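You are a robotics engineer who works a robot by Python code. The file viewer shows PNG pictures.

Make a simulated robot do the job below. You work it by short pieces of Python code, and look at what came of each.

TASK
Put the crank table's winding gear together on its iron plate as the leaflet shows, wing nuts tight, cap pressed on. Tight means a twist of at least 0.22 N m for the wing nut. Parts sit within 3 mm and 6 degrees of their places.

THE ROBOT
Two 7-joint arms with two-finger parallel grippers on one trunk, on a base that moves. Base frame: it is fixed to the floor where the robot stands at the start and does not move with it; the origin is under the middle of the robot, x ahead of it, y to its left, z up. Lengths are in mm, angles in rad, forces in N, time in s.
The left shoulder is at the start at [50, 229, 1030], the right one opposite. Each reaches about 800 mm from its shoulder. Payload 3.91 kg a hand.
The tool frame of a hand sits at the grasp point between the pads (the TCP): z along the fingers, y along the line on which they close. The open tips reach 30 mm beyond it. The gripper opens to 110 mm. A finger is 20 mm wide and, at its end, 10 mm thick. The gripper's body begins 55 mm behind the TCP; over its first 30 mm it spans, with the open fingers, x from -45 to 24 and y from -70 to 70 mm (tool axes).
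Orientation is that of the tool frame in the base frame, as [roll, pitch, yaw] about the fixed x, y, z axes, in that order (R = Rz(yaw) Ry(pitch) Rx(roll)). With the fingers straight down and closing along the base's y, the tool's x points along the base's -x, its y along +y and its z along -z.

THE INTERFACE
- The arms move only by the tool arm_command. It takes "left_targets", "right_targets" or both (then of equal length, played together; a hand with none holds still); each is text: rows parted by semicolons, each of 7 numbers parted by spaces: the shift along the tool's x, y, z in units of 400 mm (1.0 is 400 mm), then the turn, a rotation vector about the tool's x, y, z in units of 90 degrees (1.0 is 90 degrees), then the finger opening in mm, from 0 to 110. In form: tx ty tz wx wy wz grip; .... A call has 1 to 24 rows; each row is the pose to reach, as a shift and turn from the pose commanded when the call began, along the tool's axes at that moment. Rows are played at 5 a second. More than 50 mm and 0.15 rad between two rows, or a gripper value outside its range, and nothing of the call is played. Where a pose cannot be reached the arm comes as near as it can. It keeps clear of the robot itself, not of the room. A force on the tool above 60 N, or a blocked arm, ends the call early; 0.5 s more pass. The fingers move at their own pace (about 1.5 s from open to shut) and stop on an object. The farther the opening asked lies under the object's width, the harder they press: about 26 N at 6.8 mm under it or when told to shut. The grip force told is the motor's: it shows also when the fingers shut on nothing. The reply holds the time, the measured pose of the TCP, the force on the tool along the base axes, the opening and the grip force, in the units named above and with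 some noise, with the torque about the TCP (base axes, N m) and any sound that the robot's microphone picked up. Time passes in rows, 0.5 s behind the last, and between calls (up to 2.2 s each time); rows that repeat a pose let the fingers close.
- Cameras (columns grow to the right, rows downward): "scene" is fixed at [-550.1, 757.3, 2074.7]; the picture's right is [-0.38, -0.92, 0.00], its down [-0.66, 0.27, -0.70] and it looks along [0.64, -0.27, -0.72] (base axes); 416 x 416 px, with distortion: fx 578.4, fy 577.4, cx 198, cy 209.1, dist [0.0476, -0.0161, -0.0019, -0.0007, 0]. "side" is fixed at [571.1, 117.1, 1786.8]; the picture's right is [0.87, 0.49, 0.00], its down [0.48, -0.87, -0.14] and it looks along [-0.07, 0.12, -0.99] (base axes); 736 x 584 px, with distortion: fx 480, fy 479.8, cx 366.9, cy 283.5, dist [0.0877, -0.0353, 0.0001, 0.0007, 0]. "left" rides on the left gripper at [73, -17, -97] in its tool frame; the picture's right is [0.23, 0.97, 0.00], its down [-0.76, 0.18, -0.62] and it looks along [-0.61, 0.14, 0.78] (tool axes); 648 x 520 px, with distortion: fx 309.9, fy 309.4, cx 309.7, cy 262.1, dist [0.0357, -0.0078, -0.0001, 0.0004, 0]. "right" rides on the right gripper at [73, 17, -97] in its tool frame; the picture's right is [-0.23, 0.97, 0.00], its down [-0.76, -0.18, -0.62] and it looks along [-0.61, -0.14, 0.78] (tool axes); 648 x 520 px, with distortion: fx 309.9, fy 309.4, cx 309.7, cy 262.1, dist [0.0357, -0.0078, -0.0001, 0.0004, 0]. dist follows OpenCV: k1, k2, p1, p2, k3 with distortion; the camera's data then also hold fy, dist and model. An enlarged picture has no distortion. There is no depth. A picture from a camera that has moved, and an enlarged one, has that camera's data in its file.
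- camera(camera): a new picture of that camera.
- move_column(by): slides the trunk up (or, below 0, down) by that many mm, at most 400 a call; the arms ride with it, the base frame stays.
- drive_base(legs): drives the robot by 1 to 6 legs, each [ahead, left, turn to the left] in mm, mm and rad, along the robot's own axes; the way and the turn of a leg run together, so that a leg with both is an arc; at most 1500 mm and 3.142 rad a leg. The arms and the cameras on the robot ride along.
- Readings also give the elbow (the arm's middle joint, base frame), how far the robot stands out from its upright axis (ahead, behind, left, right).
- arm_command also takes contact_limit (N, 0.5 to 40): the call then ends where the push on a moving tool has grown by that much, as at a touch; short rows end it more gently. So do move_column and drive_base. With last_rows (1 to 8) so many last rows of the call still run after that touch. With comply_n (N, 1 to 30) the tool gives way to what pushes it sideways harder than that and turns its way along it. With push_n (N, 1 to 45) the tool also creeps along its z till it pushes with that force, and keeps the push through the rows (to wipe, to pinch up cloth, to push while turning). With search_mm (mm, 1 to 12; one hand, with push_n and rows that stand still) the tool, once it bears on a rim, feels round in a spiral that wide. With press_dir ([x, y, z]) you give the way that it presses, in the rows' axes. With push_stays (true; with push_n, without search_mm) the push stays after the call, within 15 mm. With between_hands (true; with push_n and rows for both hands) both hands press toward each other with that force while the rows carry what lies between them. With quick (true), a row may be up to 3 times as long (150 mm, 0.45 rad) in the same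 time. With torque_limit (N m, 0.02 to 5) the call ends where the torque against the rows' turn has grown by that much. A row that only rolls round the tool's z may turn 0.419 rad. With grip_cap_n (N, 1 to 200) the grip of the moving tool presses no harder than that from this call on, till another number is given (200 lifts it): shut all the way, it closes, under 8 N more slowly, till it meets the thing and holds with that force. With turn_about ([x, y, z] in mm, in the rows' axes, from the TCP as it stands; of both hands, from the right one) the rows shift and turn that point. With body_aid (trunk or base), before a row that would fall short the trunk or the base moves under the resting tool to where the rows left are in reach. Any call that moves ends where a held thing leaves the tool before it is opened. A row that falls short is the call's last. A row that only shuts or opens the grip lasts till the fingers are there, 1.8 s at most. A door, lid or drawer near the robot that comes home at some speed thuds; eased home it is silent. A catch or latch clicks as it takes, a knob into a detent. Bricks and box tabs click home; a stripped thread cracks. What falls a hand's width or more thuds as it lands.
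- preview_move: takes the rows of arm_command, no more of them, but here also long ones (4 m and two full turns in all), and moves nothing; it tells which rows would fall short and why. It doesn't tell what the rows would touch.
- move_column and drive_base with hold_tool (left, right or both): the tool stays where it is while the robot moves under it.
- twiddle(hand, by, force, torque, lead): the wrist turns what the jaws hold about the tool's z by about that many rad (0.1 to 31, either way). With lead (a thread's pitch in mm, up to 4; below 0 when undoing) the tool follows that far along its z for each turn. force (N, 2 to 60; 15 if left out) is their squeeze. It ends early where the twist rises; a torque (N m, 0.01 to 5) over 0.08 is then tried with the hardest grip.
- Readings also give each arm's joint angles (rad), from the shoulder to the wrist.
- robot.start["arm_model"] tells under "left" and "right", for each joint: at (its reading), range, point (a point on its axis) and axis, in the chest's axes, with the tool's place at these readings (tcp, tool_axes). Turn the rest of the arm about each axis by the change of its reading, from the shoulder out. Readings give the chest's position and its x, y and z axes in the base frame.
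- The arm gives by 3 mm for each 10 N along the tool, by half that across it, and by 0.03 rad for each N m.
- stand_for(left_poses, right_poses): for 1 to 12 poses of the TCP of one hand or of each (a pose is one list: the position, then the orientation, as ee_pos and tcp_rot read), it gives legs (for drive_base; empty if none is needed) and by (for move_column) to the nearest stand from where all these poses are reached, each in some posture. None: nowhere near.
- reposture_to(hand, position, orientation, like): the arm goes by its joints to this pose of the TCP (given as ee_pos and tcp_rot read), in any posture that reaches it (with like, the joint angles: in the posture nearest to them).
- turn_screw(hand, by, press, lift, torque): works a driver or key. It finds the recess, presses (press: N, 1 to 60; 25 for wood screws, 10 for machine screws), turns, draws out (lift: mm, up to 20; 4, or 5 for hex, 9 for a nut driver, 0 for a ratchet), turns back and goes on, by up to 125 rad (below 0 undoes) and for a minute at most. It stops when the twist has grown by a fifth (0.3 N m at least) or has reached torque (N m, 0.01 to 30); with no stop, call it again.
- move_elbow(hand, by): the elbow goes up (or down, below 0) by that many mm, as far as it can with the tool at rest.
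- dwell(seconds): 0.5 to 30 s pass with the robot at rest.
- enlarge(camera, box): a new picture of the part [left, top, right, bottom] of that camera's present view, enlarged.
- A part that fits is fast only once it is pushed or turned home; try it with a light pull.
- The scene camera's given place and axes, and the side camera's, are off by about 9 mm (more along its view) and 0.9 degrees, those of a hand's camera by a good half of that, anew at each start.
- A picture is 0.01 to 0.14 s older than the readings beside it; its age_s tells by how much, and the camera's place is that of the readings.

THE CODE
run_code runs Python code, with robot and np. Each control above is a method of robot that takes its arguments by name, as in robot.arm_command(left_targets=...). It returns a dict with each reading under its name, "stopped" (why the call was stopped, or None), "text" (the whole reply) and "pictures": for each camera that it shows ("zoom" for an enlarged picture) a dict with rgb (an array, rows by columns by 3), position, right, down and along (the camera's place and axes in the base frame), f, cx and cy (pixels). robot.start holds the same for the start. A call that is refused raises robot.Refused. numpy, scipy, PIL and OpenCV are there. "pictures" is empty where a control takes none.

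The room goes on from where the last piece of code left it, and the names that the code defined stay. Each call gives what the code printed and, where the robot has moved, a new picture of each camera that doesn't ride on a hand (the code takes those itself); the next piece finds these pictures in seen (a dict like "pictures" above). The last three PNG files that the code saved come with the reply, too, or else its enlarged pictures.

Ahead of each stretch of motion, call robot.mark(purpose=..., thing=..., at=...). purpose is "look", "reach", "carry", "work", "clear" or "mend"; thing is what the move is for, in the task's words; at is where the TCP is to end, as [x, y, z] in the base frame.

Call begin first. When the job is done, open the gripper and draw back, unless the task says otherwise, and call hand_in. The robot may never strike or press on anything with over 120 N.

Request:
begin()

```text
The code runs in /workdir/runs/start0.
clock: 0.0
left_ee_pos: [360.8, 406.5, 990.4]
left_tcp_rot: [-3.141, 0.0, 3.14]
left_force: [-1.0, 0.2, -0.2]
left_moment: [-0.03, -0.03, -0.02]
left_opening: 109.8
left_grasp_force: 0.1
left_joint angles: [-0.108, 1.951, 0.342, 1.897, 2.002, -1.649, 0.431]
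left_elbow: [81.2, 512.5, 1149.0]
right_ee_pos: [284.9, 45.1, 1061.4]
right_tcp_rot: [-3.141, -0.001, -3.141]
right_force: [0.2, -0.7, 0.4]
right_moment: [-0.04, -0.02, -0.01]
right_opening: 109.9
right_grasp_force: 0.2
right_joint angles: [1.827, 0.016, -1.061, 1.74, -1.197, 2.011, -1.265]
right_elbow: [349.0, -215.1, 1115.4]
trunk travel left (down, up): [-250.0, 253.0]
robot x, y, heading: [-0.8, 0.4, -0.001]
stands out: [410.0, 295.0, 584.0, 295.0]
chest position: [0.1, 0.3, 1030.9]
chest axes: [[1.0, 0.0, 0.0], [0.0, 1.0, 0.0], [0.0, 0.0, 1.0]]
at 0 s; pictures: scene, side
```

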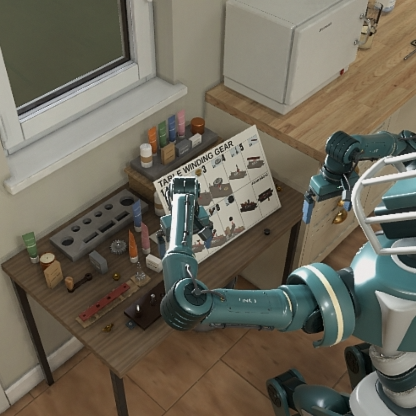

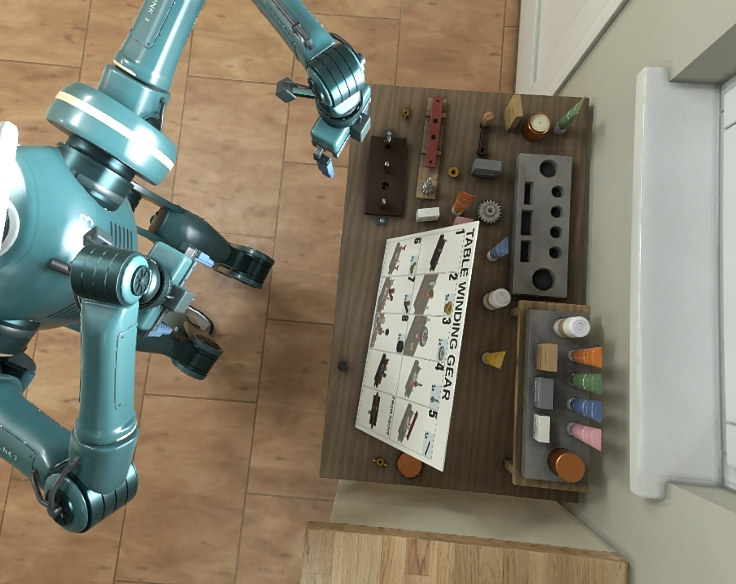

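```python
from PIL import Image
import numpy as np
def save(p,name,scale=1):
    im=Image.fromarray(p['rgb'].astype(np.uint8))
    if scale!=1: im=im.resize((int(im.width*scale),int(im.height*scale)),Image.LANCZOS)
    im.save(name)
print(robot.start.keys())
for k,v in robot.start.items():
    if k not in('pictures','text'): print(k,v)
r=robot.enlarge(camera='side',box=[345,215,495,480]); z1=r['pictures']['zoom']; save(z1,'a.png'); print({k:(v if k!='rgb' else v.shape) for k,v in z1.items()})
r=robot.enlarge(camera='scene',box=[145,115,290,270]); z2=r['pictures']['zoom']; save(z2,'b.png')
r=robot.enlarge(camera='side',box=[355,85,535,245]); z3=r['pictures']['zoom']; save(z3,'c.png')
```

```text
dict_keys(['stopped', 'text', 'clock', 'left_ee_pos', 'left_tcp_rot', 'left_force', 'left_moment', 'left_opening', 'left_grasp_force', 'left_joint angles', 'left_elbow', 'right_ee_pos', 'right_tcp_rot', 'right_force', 'right_moment', 'right_opening', 'right_grasp_force', 'right_joint angles', 'right_elbow', 'trunk travel left (down, up)', 'robot x, y, heading', 'stands out', 'chest position', 'chest axes', 'pictures', 'arm_model'])
stopped None
clock 0.0
left_ee_pos [360.8, 406.5, 990.4]
left_tcp_rot [-3.141, 0.0, 3.14]
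left_force [-1.0, 0.2, -0.2]
left_moment [-0.03, -0.03, -0.02]
left_opening 109.8
left_grasp_force 0.1
left_joint angles [-0.108, 1.951, 0.342, 1.897, 2.002, -1.649, 0.431]
left_elbow [81.2, 512.5, 1149.0]
right_ee_pos [284.9, 45.1, 1061.4]
right_tcp_rot [-3.141, -0.001, -3.141]
right_force [0.2, -0.7, 0.4]
right_moment [-0.04, -0.02, -0.01]
right_opening 109.9
right_grasp_force 0.2
right_joint angles [1.827, 0.016, -1.061, 1.74, -1.197, 2.011, -1.265]
right_elbow [349.0, -215.1, 1115.4]
trunk travel left (down, up) [-250.0, 253.0]
robot x, y, heading [-0.8, 0.4, -0.001]
stands out [410.0, 295.0, 584.0, 295.0]
chest position [0.1, 0.3, 1030.9]
chest axes [[1.0, 0.0, 0.0], [0.0, 1.0, 0.0], [0.0, 0.0, 1.0]]
arm_model {'left': {'at': [-0.10769, 1.95093, 0.34296, 1.89717, 2.00242, -1.64969, 0.4311], 'range': [[-1.15192, 2.96706], [-0.40143, 2.56563], [-2.56563, 2.56563], [0.03491, 2.51327], [-2.86234, 2.86234], [-2.00713, 2.00713], [-3.00197, 3.00197]], 'point': [[50.0, 164.6, 0.0], [50.0, 229.0, 0.0], [53.7, 315.4, 34.3], [81.8, 514.4, 118.5], [175.7, 491.2, 134.5], [360.5, 406.4, 150.8], [360.6, 406.4, 95.8]], 'axis': [[0.0, -1.0, 0.0], [0.9942, 0.0, -0.1075], [-0.0399, -0.9286, -0.3689], [0.2403, 0.3494, -0.9056], [-0.9059, 0.4158, -0.0799], [-0.4172, -0.9088, 0.0005], [-0.0008, 0.0009, 1.0]], 'slides': [False, False, False, False, False, False, False], 'tcp': [360.7, 406.2, -39.2], 'tool_axes': [[-1.0, -0.0007, -0.0008], [-0.0007, 1.0, -0.0009], [0.0008, -0.0009, -1.0]]}, 'right': {'at': [1.82701, 0.01501, -1.06186, 1.73992, -1.19799, 2.00992, -1.26571], 'range': [[-1.15192, 2.96706], [-0.40143, 2.56563], [-2.56563, 2.56563], [0.03491, 2.51327], [-2.86234, 2.86234], [-2.00713, 2.00713], [-3.00197, 3.00197]], 'point': [[50.0, -164.6, 0.0], [50.0, -229.0, 0.0], [140.0, -230.4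, 23.6], [347.6, -216.2, 88.0], [340.2, -130.7, 135.5], [284.8, 45.4, 222.2], [284.8, 45.4, 167.2]], 'axis': [[0.0, -1.0, 0.0], [0.2534, 0.0, -0.9674], [0.9672, -0.0151, 0.2534], [-0.2284, -0.4871, 0.8429], [-0.2719, 0.8633, 0.4252], [-0.9538, -0.3004, 0.0], [0.0, 0.0, -1.0]], 'slides': [False, False, False, False, False, False, False], 'tcp': [284.8, 45.4, 32.2], 'tool_axes': [[-1.0, 0.0, 0.0], [0.0, 1.0, 0.0], [0.0, 0.0, -1.0]]}}
{'position': array([ 571.1,  117.1, 1786.8]), 'right': array([0.8734, 0.4869, 0.    ]), 'down': array([ 0.4824, -0.8653, -0.1359]), 'along': array([-0.0662,  0.1187, -0.9907]), 'f': 1065.5, 'cx': 251.1, 'cy': 151.7, 'age_s': 0.042, 'rgb': (582, 736, 3)}
at 0 s; pictures: a.png, b.png, c.png
```

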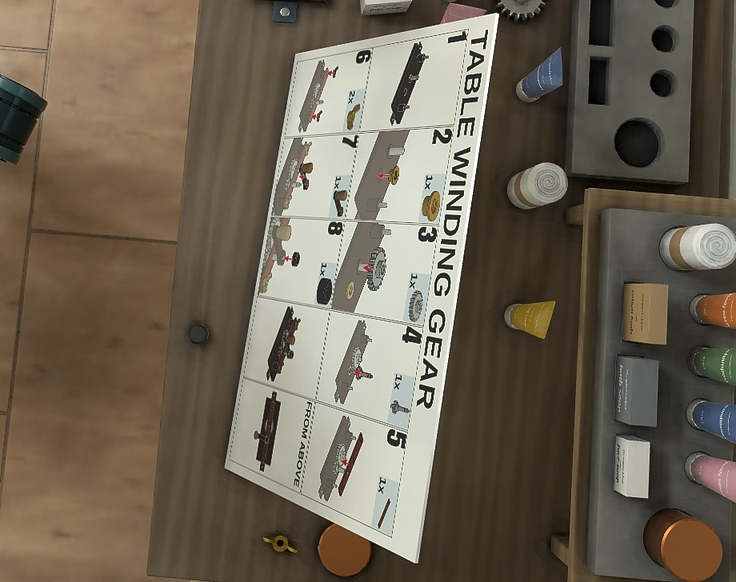

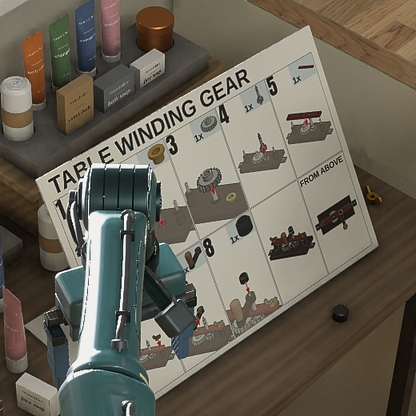

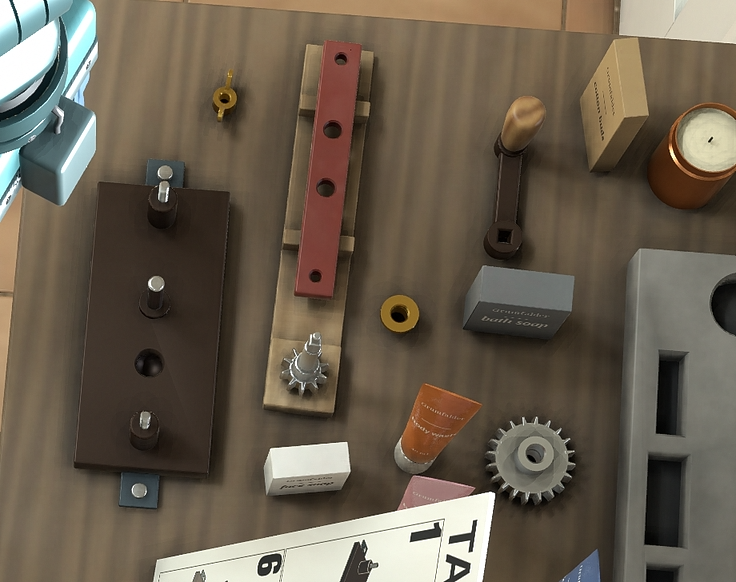

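```python
def zoom(cam,box):
    return robot.enlarge(camera=cam,box=list(box))['pictures']['zoom']
def rot_save(p,name):
    Image.fromarray(p['rgb']).rotate(90,expand=True).resize((int(p['rgb'].shape[0]*1.5),int(p['rgb'].shape[1]*1.5)),Image.LANCZOS).save(name)
za=zoom('side',[365,222,487,319]); rot_save(za,'a.png')
zb=zoom('side',[352,295,474,392]); rot_save(zb,'b.png')
zc=zoom('side',[345,370,467,467]); rot_save(zc,'c.png')
```

```text
at 0 s; pictures: a.png, b.png, c.png
```

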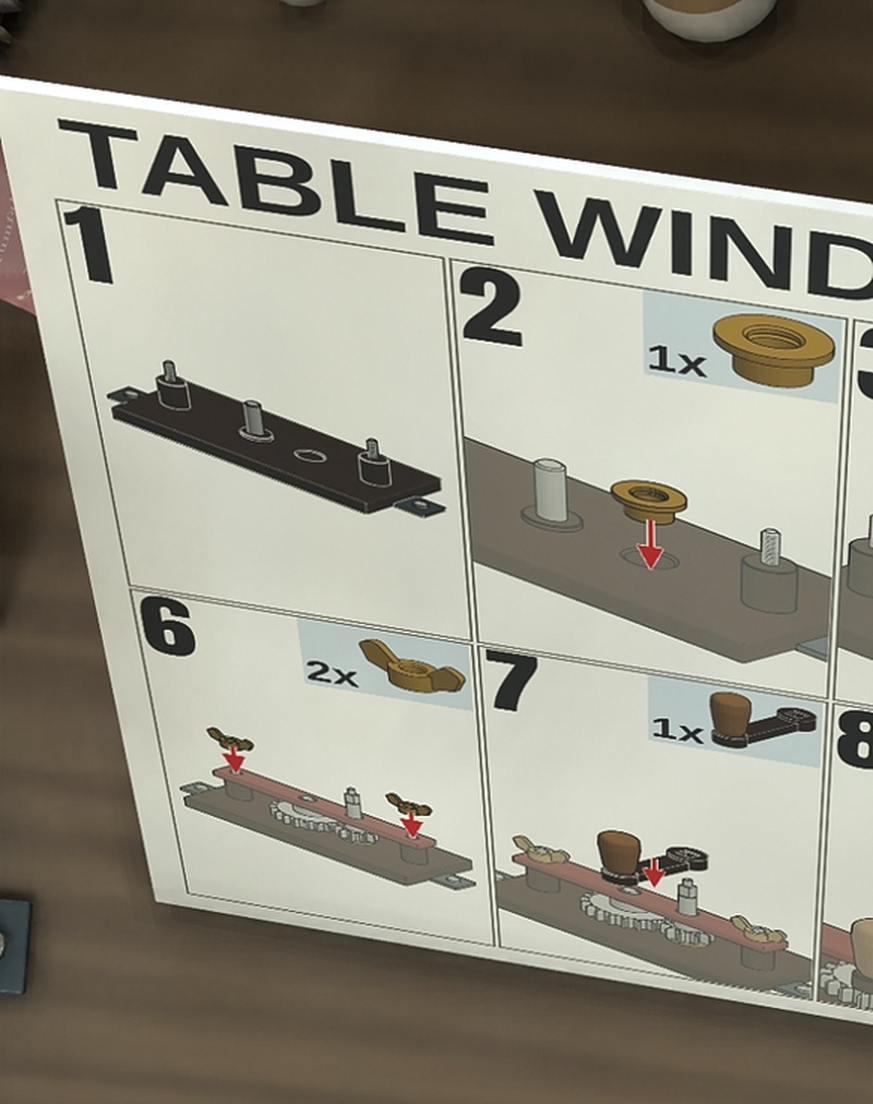

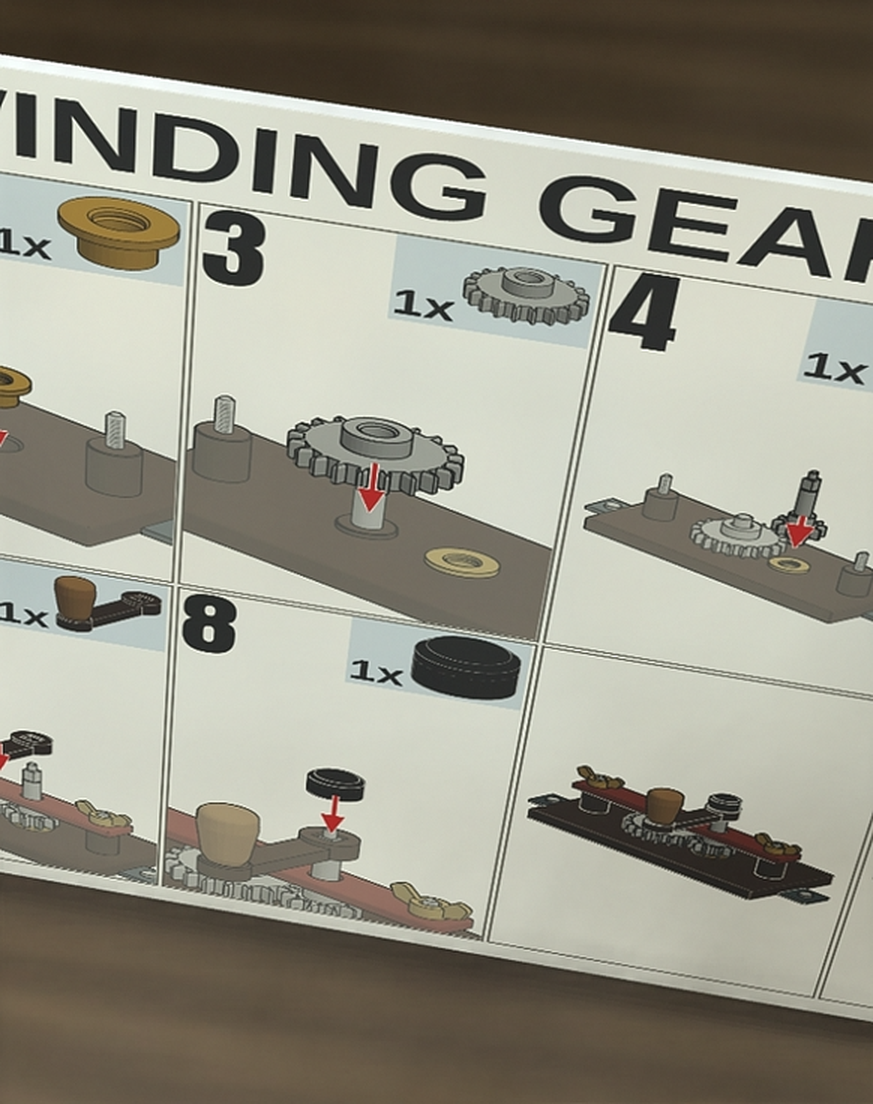

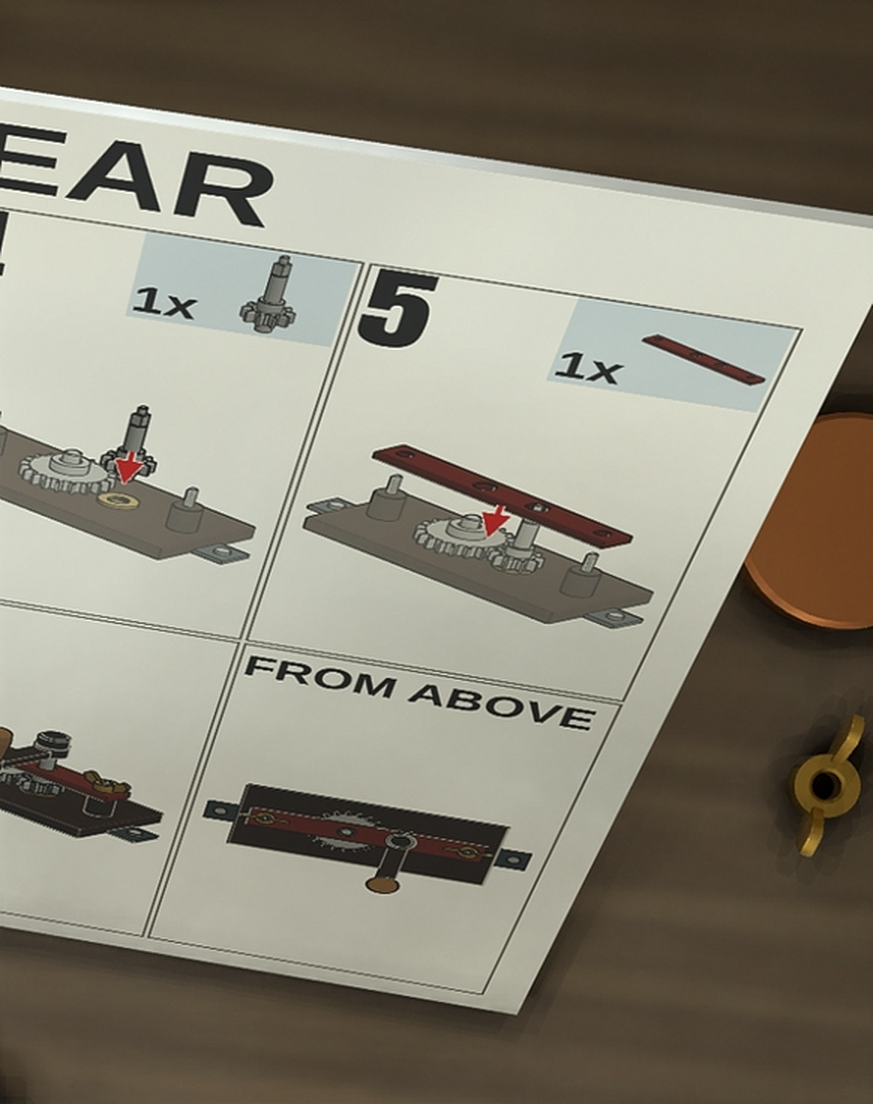

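```python
s1=zoom('side',[352,128,474,225]); save(s1,'a.png',1.5)
s2=zoom('side',[385,88,507,185]); save(s2,'b.png',1.5)
s3=zoom('side',[405,150,527,247]); save(s3,'c.png',1.5)
```

```text
at 0 s; pictures: a.png, b.png, c.png
```

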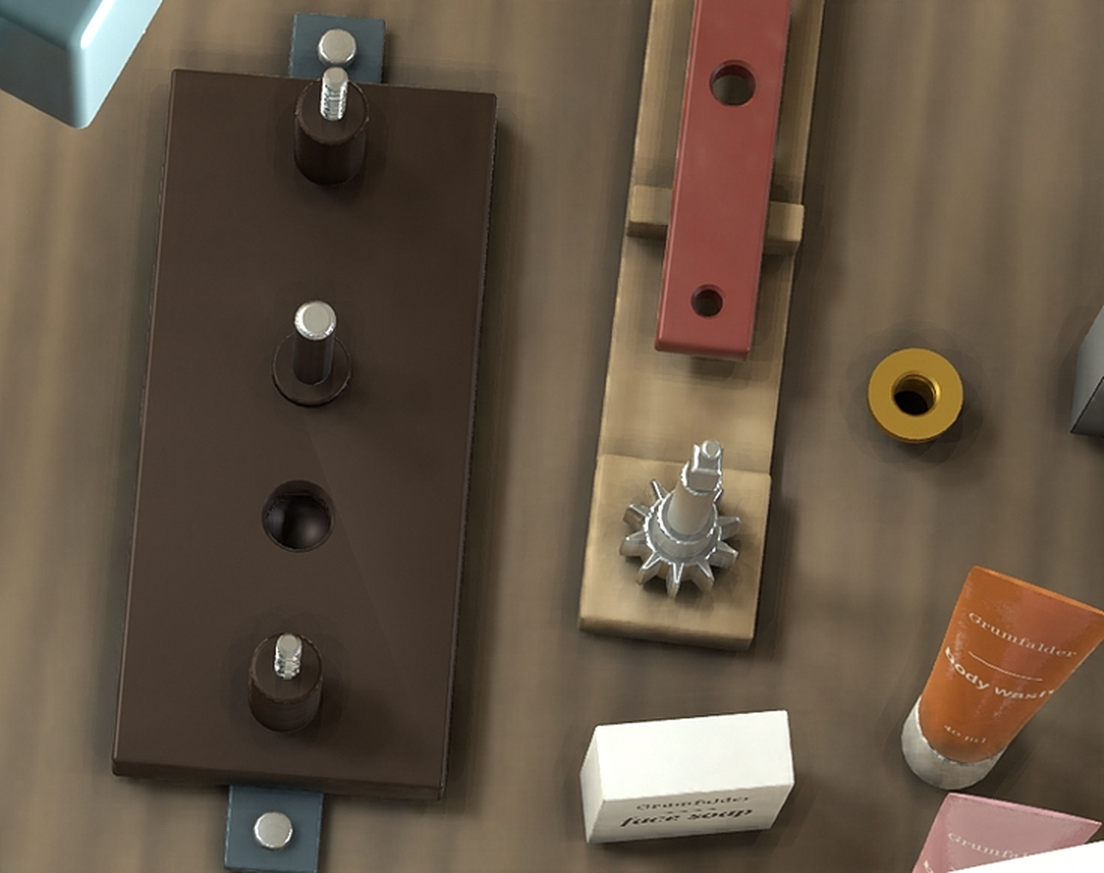

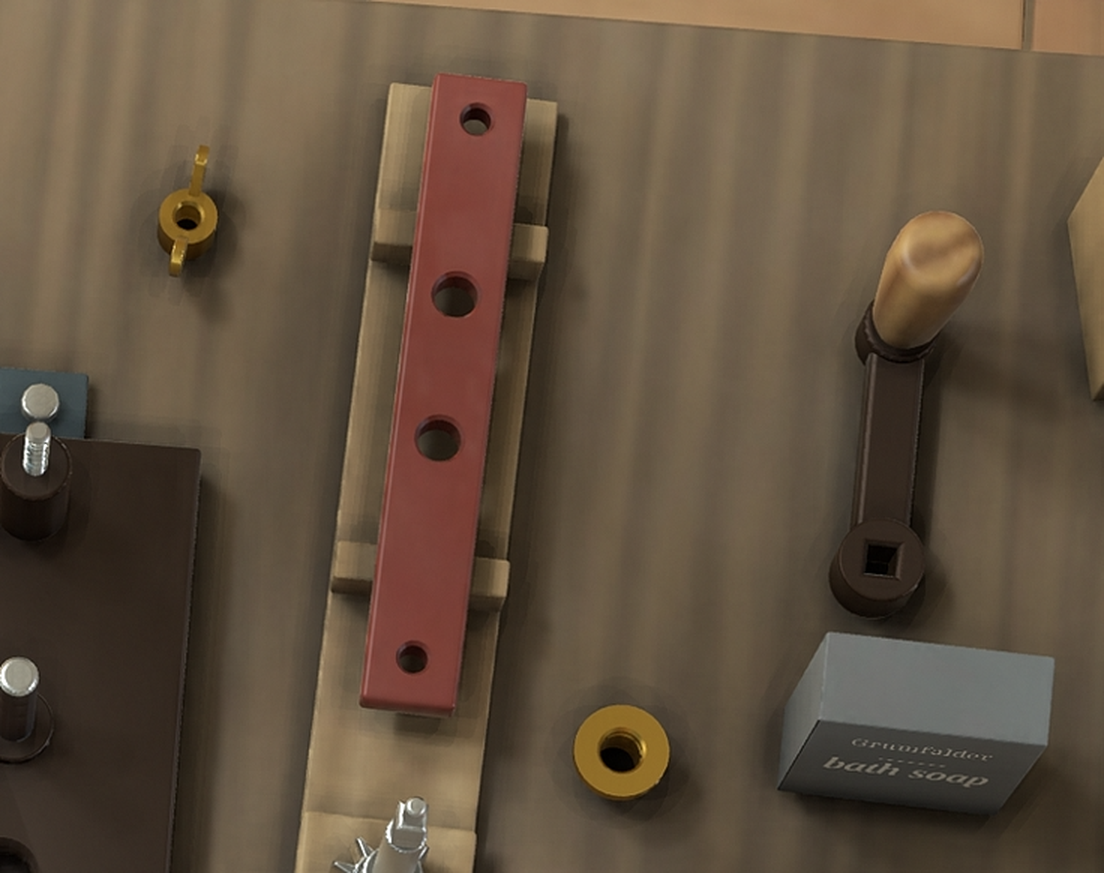

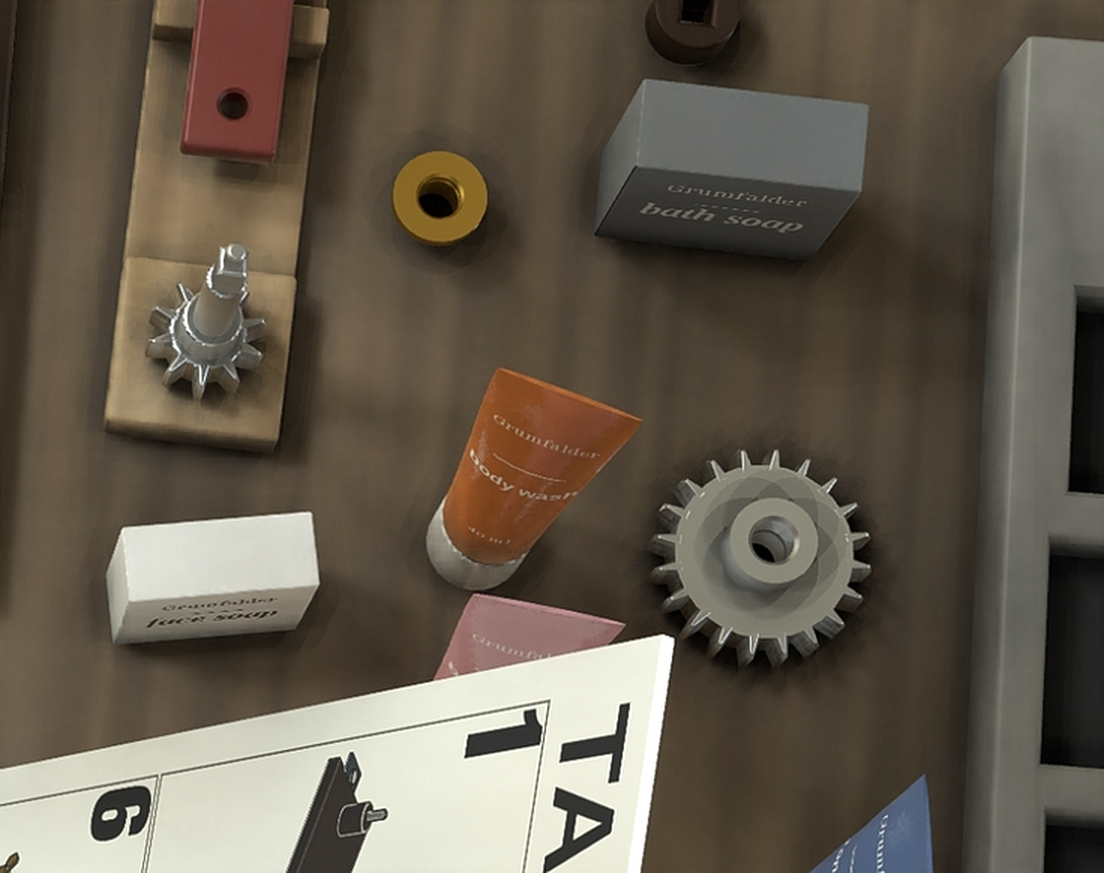

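```python
c1=zoom('scene',[70,270,170,370]); save(c1,'a.png',2.4)
c2=zoom('scene',[30,225,120,315]); save(c2,'b.png',2.4)
c3=zoom('scene',[90,210,180,300]); save(c3,'c.png',2.4)
```

```text
at 0 s; pictures: a.png, b.png, c.png
```

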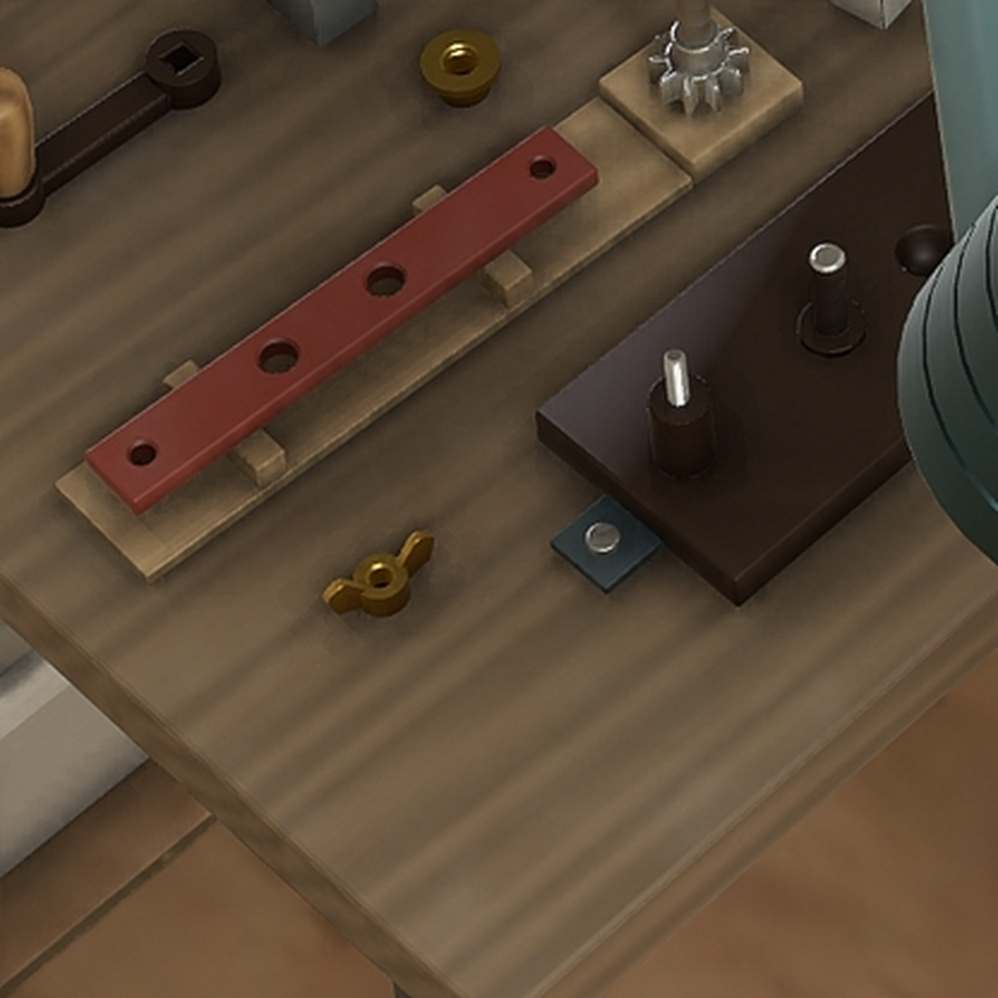

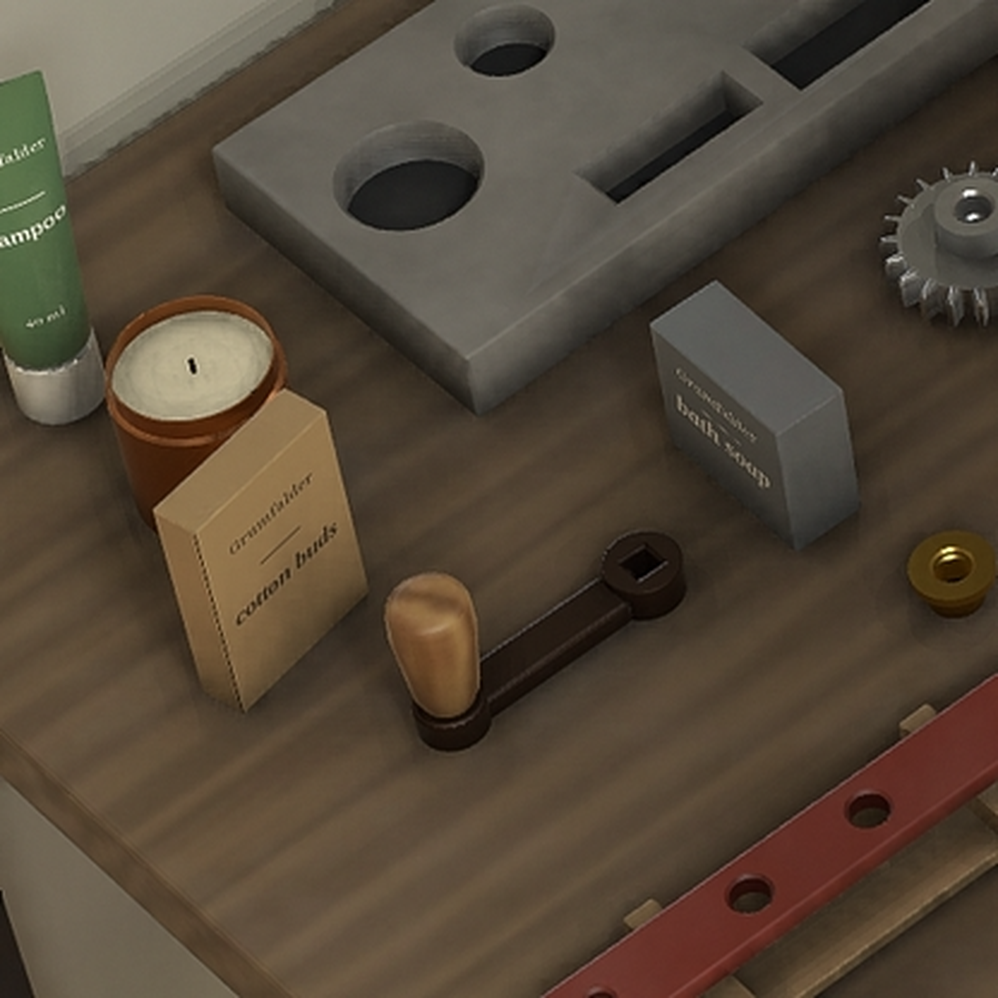

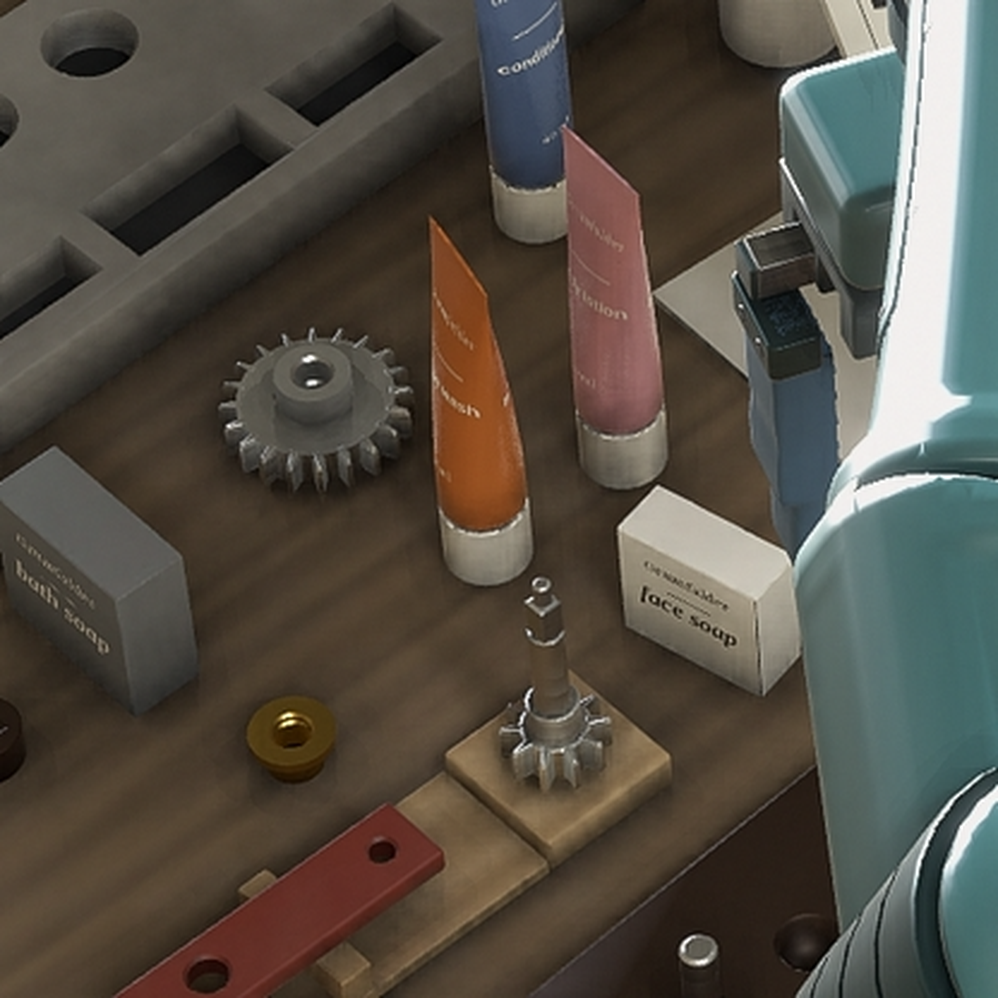

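```python
import cv2
def ray(p,uv,s=1):
    u=(uv[0]+0.5)/s-0.5; v=(uv[1]+0.5)/s-0.5
    if 'dist' in p and p.get('dist') is not None:
        K=np.array([[p['f'],0,p['cx']],[0,p.get('fy',p['f']),p['cy']],[0,0,1.]])
        x,y=cv2.undistortPoints(np.array([[[u,v]]],float),K,np.array(p['dist'],float))[0,0]
    else:
        x=(u-p['cx'])/p['f']; y=(v-p['cy'])/p['f']
    d=np.array(p['right'])*x+np.array(p['down'])*y+np.array(p['along'])
    return np.array(p['position'],float),d/np.linalg.norm(d)
def tri(*rays):
    A=np.zeros((3,3));b=np.zeros(3)
    for o,d in rays:
        M=np.eye(3)-np.outer(d,d);A+=M;b+=M@o
    X=np.linalg.solve(A,b)
    return X,[round(float(np.linalg.norm(np.cross(X-o,d))),1) for o,d in rays]
def onz(r,z):
    o,d=r; return o+d*(z-o[2])/d[2]
np.set_printoptions(precision=1,suppress=True,linewidth=150)
pairs={
'studA_top':((s1,(334,77),1.5),(c1,(673,356),2.4)),
'axle_top':((s1,(315,319),1.5),(c1,(826,257),2.4)),
'hole':((s1,(297,515),1.5),(c1,(925,249),2.4)),
'screwA':((s1,(337,46),1.5),(c1,(601,536),2.4)),
'platecornerA1':((s1,(174,70),1.5),(c1,(737,578),2.4)),
'platecornerA2':((s1,(496,95),1.5),(c1,(537,411),2.4)),
'bush':((s1,(915,394),1.5),(c1,(460,60),2.4)),
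'br1':((s2,(476,118),1.5),(c1,(142,453),2.4)),
'br2':((s2,(454,294),1.5),(c1,(278,355),2.4)),
'br3':((s2,(438,437),1.5),(c1,(385,279),2.4)),
'br4':((s2,(411,657),1.5),(c1,(541,166),2.4)),
'nutA':((s2,(188,213),1.5),(c1,(381,573),2.4)),
'crankhole':((s2,(882,559),1.5),(c2,(643,562),2.4)),
'knobtop':((s2,(940,245),1.5),(c2,(428,600),2.4)),
'wheel':((s3,(775,539),1.5),(c3,(311,371),2.4)),
'piniontop':((s3,(235,251),1.5),(c3,(541,583),2.4)),
'orangetop1':((s3,(499,369),1.5),(c3,(487,294),2.4)),
'orangetop2':((s3,(641,419),1.5),(c3,(431,215),2.4)),
'pinktop1':((s3,(475,594),1.5),(c3,(638,196),2.4)),
'pinktop2':((s3,(625,625),1.5),(c3,(564,124),2.4)),
'bathsoap1':((s3,(645,80),1.5),(c2,(779,434),2.4)),
'bathsoap2':((s3,(868,104),1.5),(c2,(651,324),2.4)),
'facesoap':((s3,(313,513),1.5),(c3,(618,526),2.4)),
}
P={}
for k,v in pairs.items():
    X,e=tri(*[ray(*a) for a in v]); P[k]=X; print(k,X,e)
s4=zoom('side',[310,335,432,432]); save(s4,'a.png',1.5)
s5=zoom('side',[330,410,452,507]); save(s5,'b.png',1.5)
c4=zoom('scene',[235,165,345,275]); save(c4,'c.png',2.4)
```

```text
studA_top [376.3 561.9 730.5] [4.8, 4.8]
axle_top [401.1 508.5 716.7] [4.4, 4.4]
hole [417.6 473.2 680.1] [3.6, 3.6]
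screwA [362.9 592.3 677.1] [5.1, 5.1]
platecornerA1 [329.8 562.1 684.9] [4.9, 4.9]
platecornerA2 [407.  597.7 682.6] [6.0, 6.0]
bush [542.5 580.8 676.1] [6.5, 6.5]
br1 [428.2 707.3 696. ] [7.1, 7.1]
br2 [446.3 662.3 694.5] [6.6, 6.6]
br3 [461.1 626.3 692.8] [6.5, 6.5]
br4 [483.6 571.4 690.5] [5.6, 5.6]
nutA [372.4 654.4 682.3] [6.3, 6.3]
crankhole [577.3 659.6 676.5] [8.2, 8.2]
knobtop [550.9 718.8 722. ] [8.7, 8.7]
wheel [662.5 538.6 680. ] [7.1, 7.1]
piniontop [506.9 514.  748.7] [5.4, 5.4]
orangetop1 [577.5 503.5 786.4] [6.1, 6.1]
orangetop2 [612.3 508.9 785.2] [6.8, 6.8]
pinktop1 [598.4 453.5 782.8] [5.7, 5.7]
pinktop2 [632.7 463.8 782.2] [6.3, 6.3]
bathsoap1 [574.3 616.8 714.9] [7.7, 7.7]
bathsoap2 [627.  639.  713.6] [8.3, 8.3]
facesoap [554.6 479.6 702.6] [5.6, 5.6]
at 0 s; pictures: a.png, b.png, c.png
```

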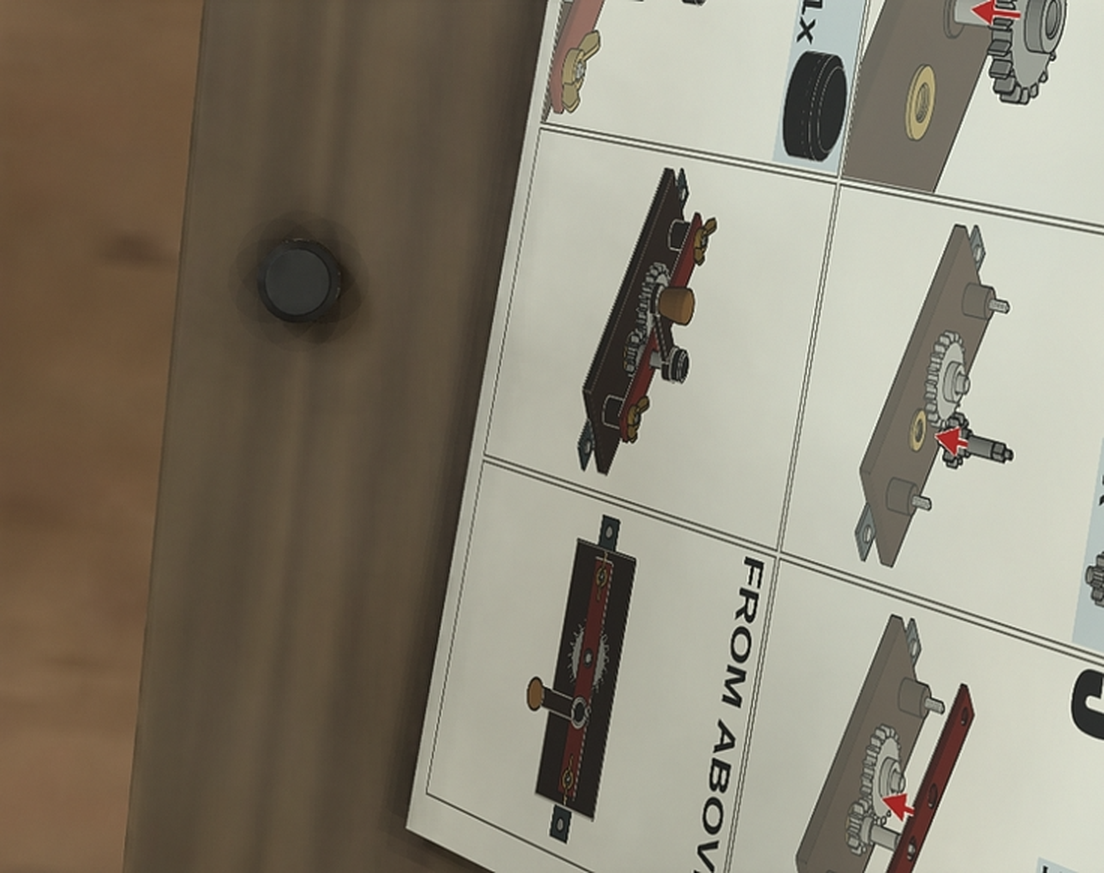

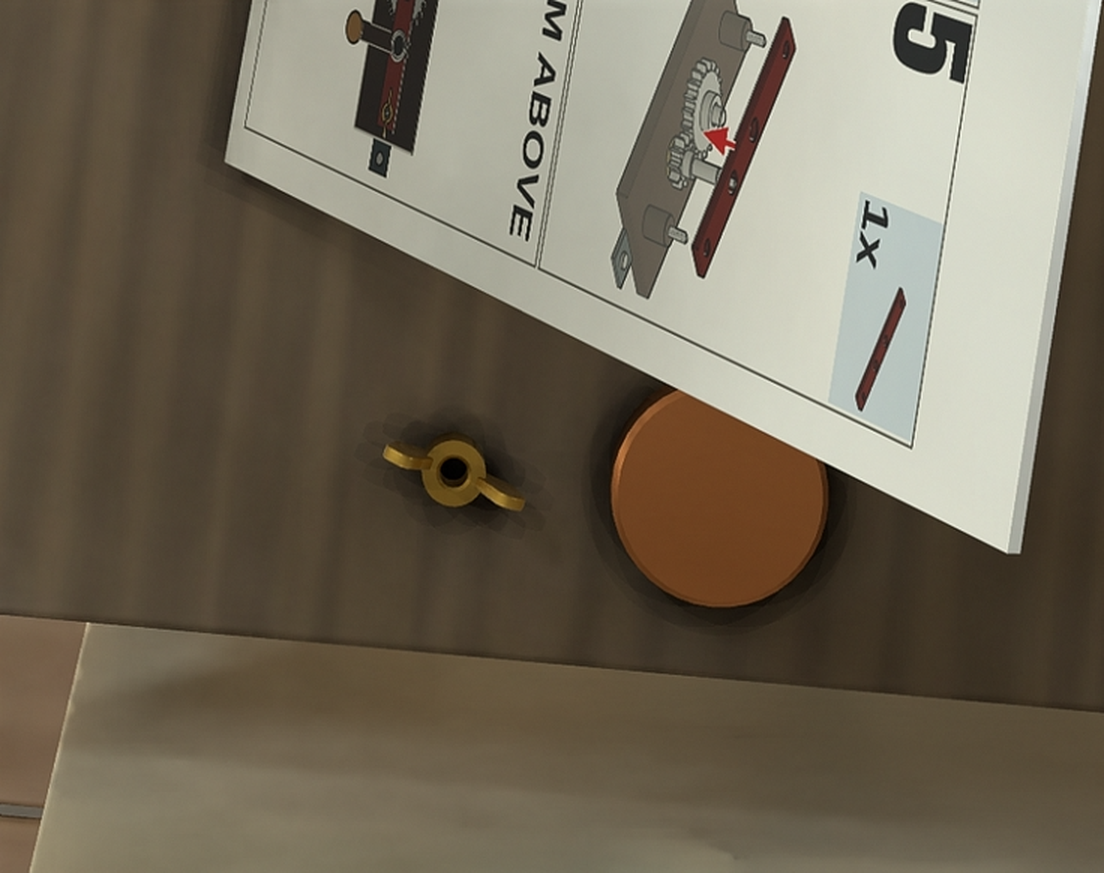

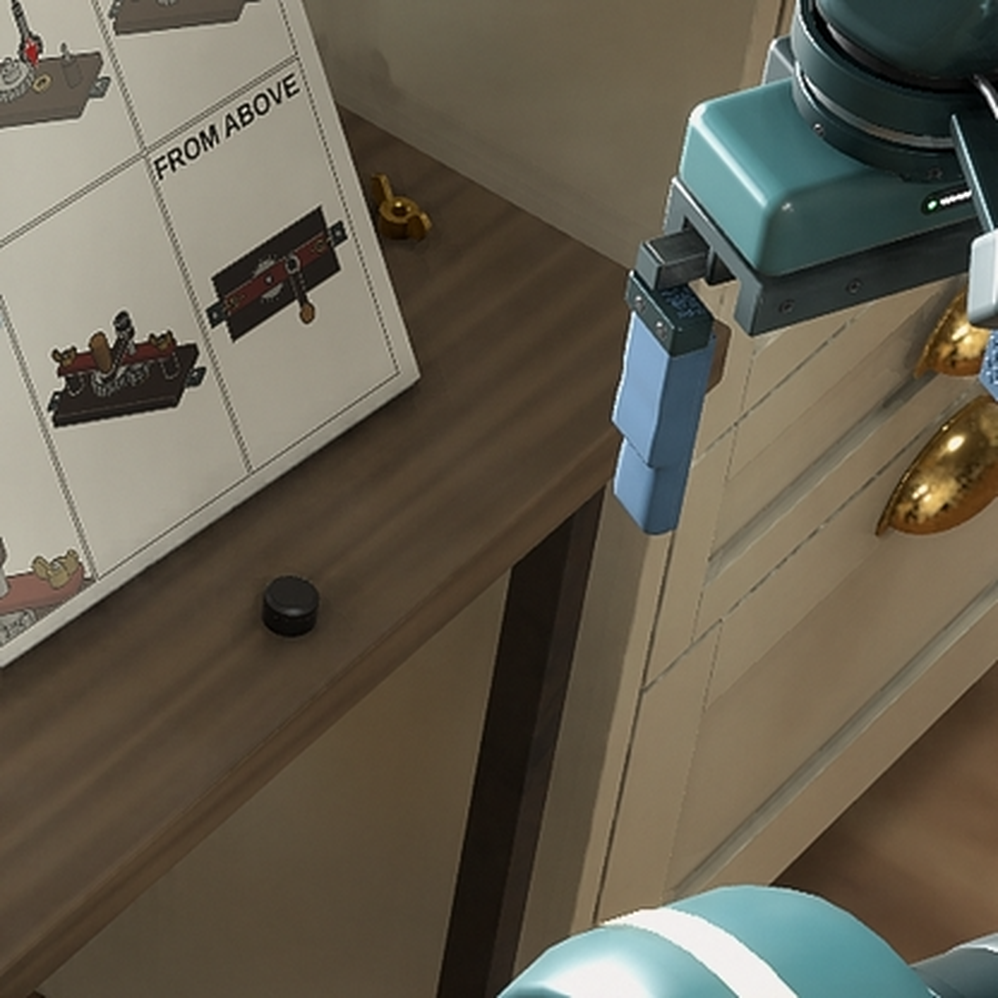

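```python
side0=robot.start['pictures']['side']; scene0=robot.start['pictures']['scene']
print({k:v for k,v in side0.items() if k!='rgb'})
pairs2={
'cap':((s4,(297,281),1.5),(c4,(290,594),2.4)),
'nutB':((s5,(453,473),1.5),(c4,(399,210),2.4)),
'leaf_br':((s5,(226,161),1.5),(c4,(418,376),2.4)),
'leaf_tr':((s5,(1015,552),1.5),(z2,(305,26),1)),
'leaf_tl':((s3,(668,636),1.5),(z2,(35,179),1)),
'tablecornerNearL':((side0,(374,86),1),(scene0,(120,376),1)),
'tablecornerFarL':((side0,(589,97),1),(scene0,(1,264),1)),
'counter_corner':((side0,(307,522),1),(scene0,(330,175),1)),
}
for k,v in pairs2.items():
    X,e=tri(*[ray(*a) for a in v]); P[k]=X; print(k,X,e)
L0=robot.camera(camera='left')['pictures']['left']; R0=robot.camera(camera='right')['pictures']['right']
save(L0,'a.png',1.5); save(R0,'b.png',1.5)
print({k:v for k,v in L0.items() if k!='rgb'})
```

```text
{'position': array([ 571.1,  117.1, 1786.8]), 'right': array([0.9, 0.5, 0. ]), 'down': array([ 0.5, -0.9, -0.1]), 'along': array([-0.1,  0.1, -1. ]), 'f': 480.0, 'cx': 366.9, 'cy': 283.5, 'fy': 479.8, 'dist': array([ 0.1, -0. ,  0. ,  0. ,  0. ]), 'model': 'radial', 'age_s': 0.042}
cap [541.7  59.1 658.1] [2.3, 2.3]
nutB [721.6 -85.1 639.2] [3.8, 3.8]
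leaf_br [634.1 -46.1 643.3] [3.7, 3.7]
leaf_tr [790.5   1.1 898.5] [3.4, 3.4]
leaf_tl [632.3 415.2 929.3] [5.4, 5.4]
tablecornerNearL [253.3 678.6 641.1] [24.9, 24.9]
tablecornerFarL [735.7 897.  668.6] [12.2, 12.2]
counter_corner [ 637.6 -237.6  722.7] [10.8, 10.8]
{'position': array([ 286.6,  389. , 1087.6]), 'right': array([-0.2,  1. , -0. ]), 'down': array([0.8, 0.2, 0.6]), 'along': array([ 0.6,  0.1, -0.8]), 'f': 309.9, 'cx': 309.7, 'cy': 262.1, 'fy': 309.4, 'dist': array([ 0., -0., -0.,  0.,  0.]), 'model': 'radial', 'age_s': 0.041}
at 0 s; pictures: a.png, b.png
```

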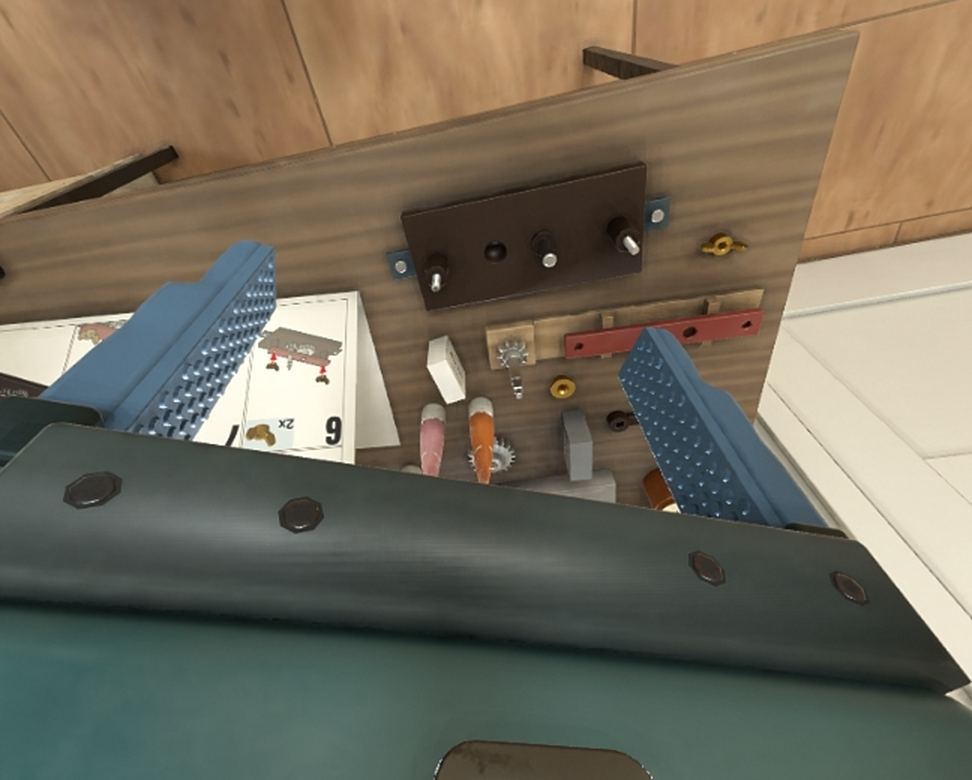

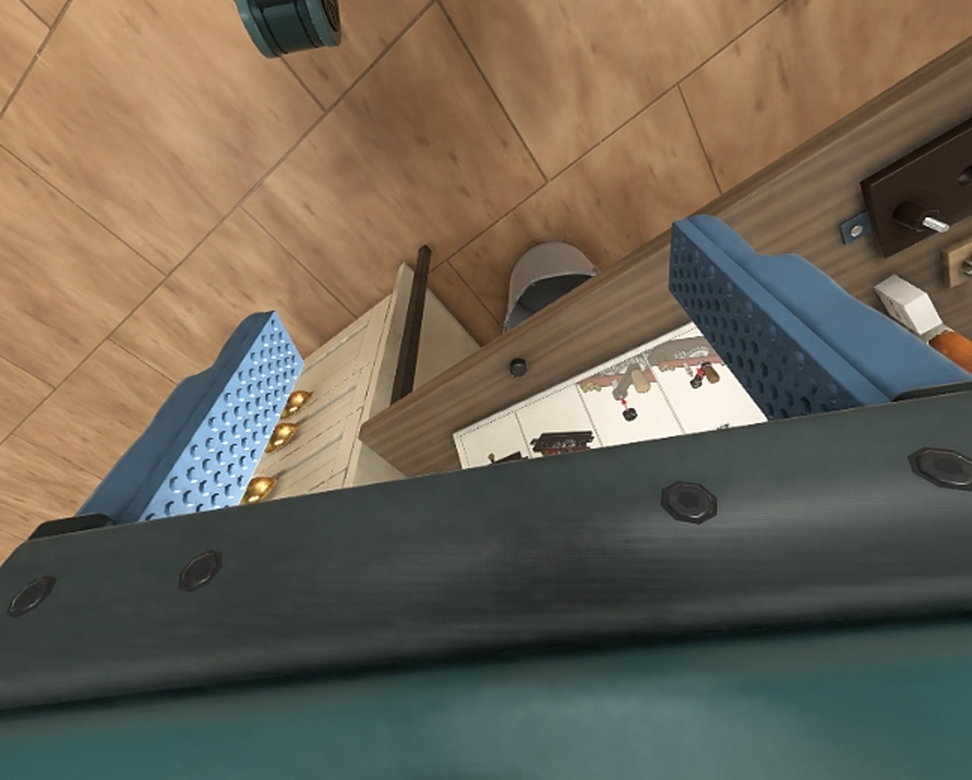

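```python
l1=zoom('left',[250,95,460,225]); save(l1,'a.png',1.7)
l2=zoom('left',[270,180,520,335]); save(l2,'b.png',1.7)
g1=zoom('side',[260,30,390,185]); save(g1,'c.png',1.5)
np.set_printoptions(precision=4); print({k:v for k,v in l1.items() if k!='rgb'}); print({k:v for k,v in L0.items() if k!='rgb'});np.set_printoptions(precision=1)
```

```text
{'position': array([ 286.6,  389. , 1087.6]), 'right': array([-0.2276,  0.9738, -0.0026]), 'down': array([0.761 , 0.1795, 0.6235]), 'along': array([ 0.6075,  0.1399, -0.7819]), 'f': 962.9, 'cx': 185.0, 'cy': 574.2, 'age_s': 0.041}
{'position': array([ 286.6,  389. , 1087.6]), 'right': array([-0.2276,  0.9738, -0.0026]), 'down': array([0.761 , 0.1795, 0.6235]), 'along': array([ 0.6075,  0.1399, -0.7819]), 'f': 309.9, 'cx': 309.7, 'cy': 262.1, 'fy': 309.4, 'dist': array([ 0.0357, -0.0078, -0.0001,  0.0004,  0.    ]), 'model': 'radial', 'age_s': 0.041}
at 0 s; pictures: a.png, b.png, c.png
```

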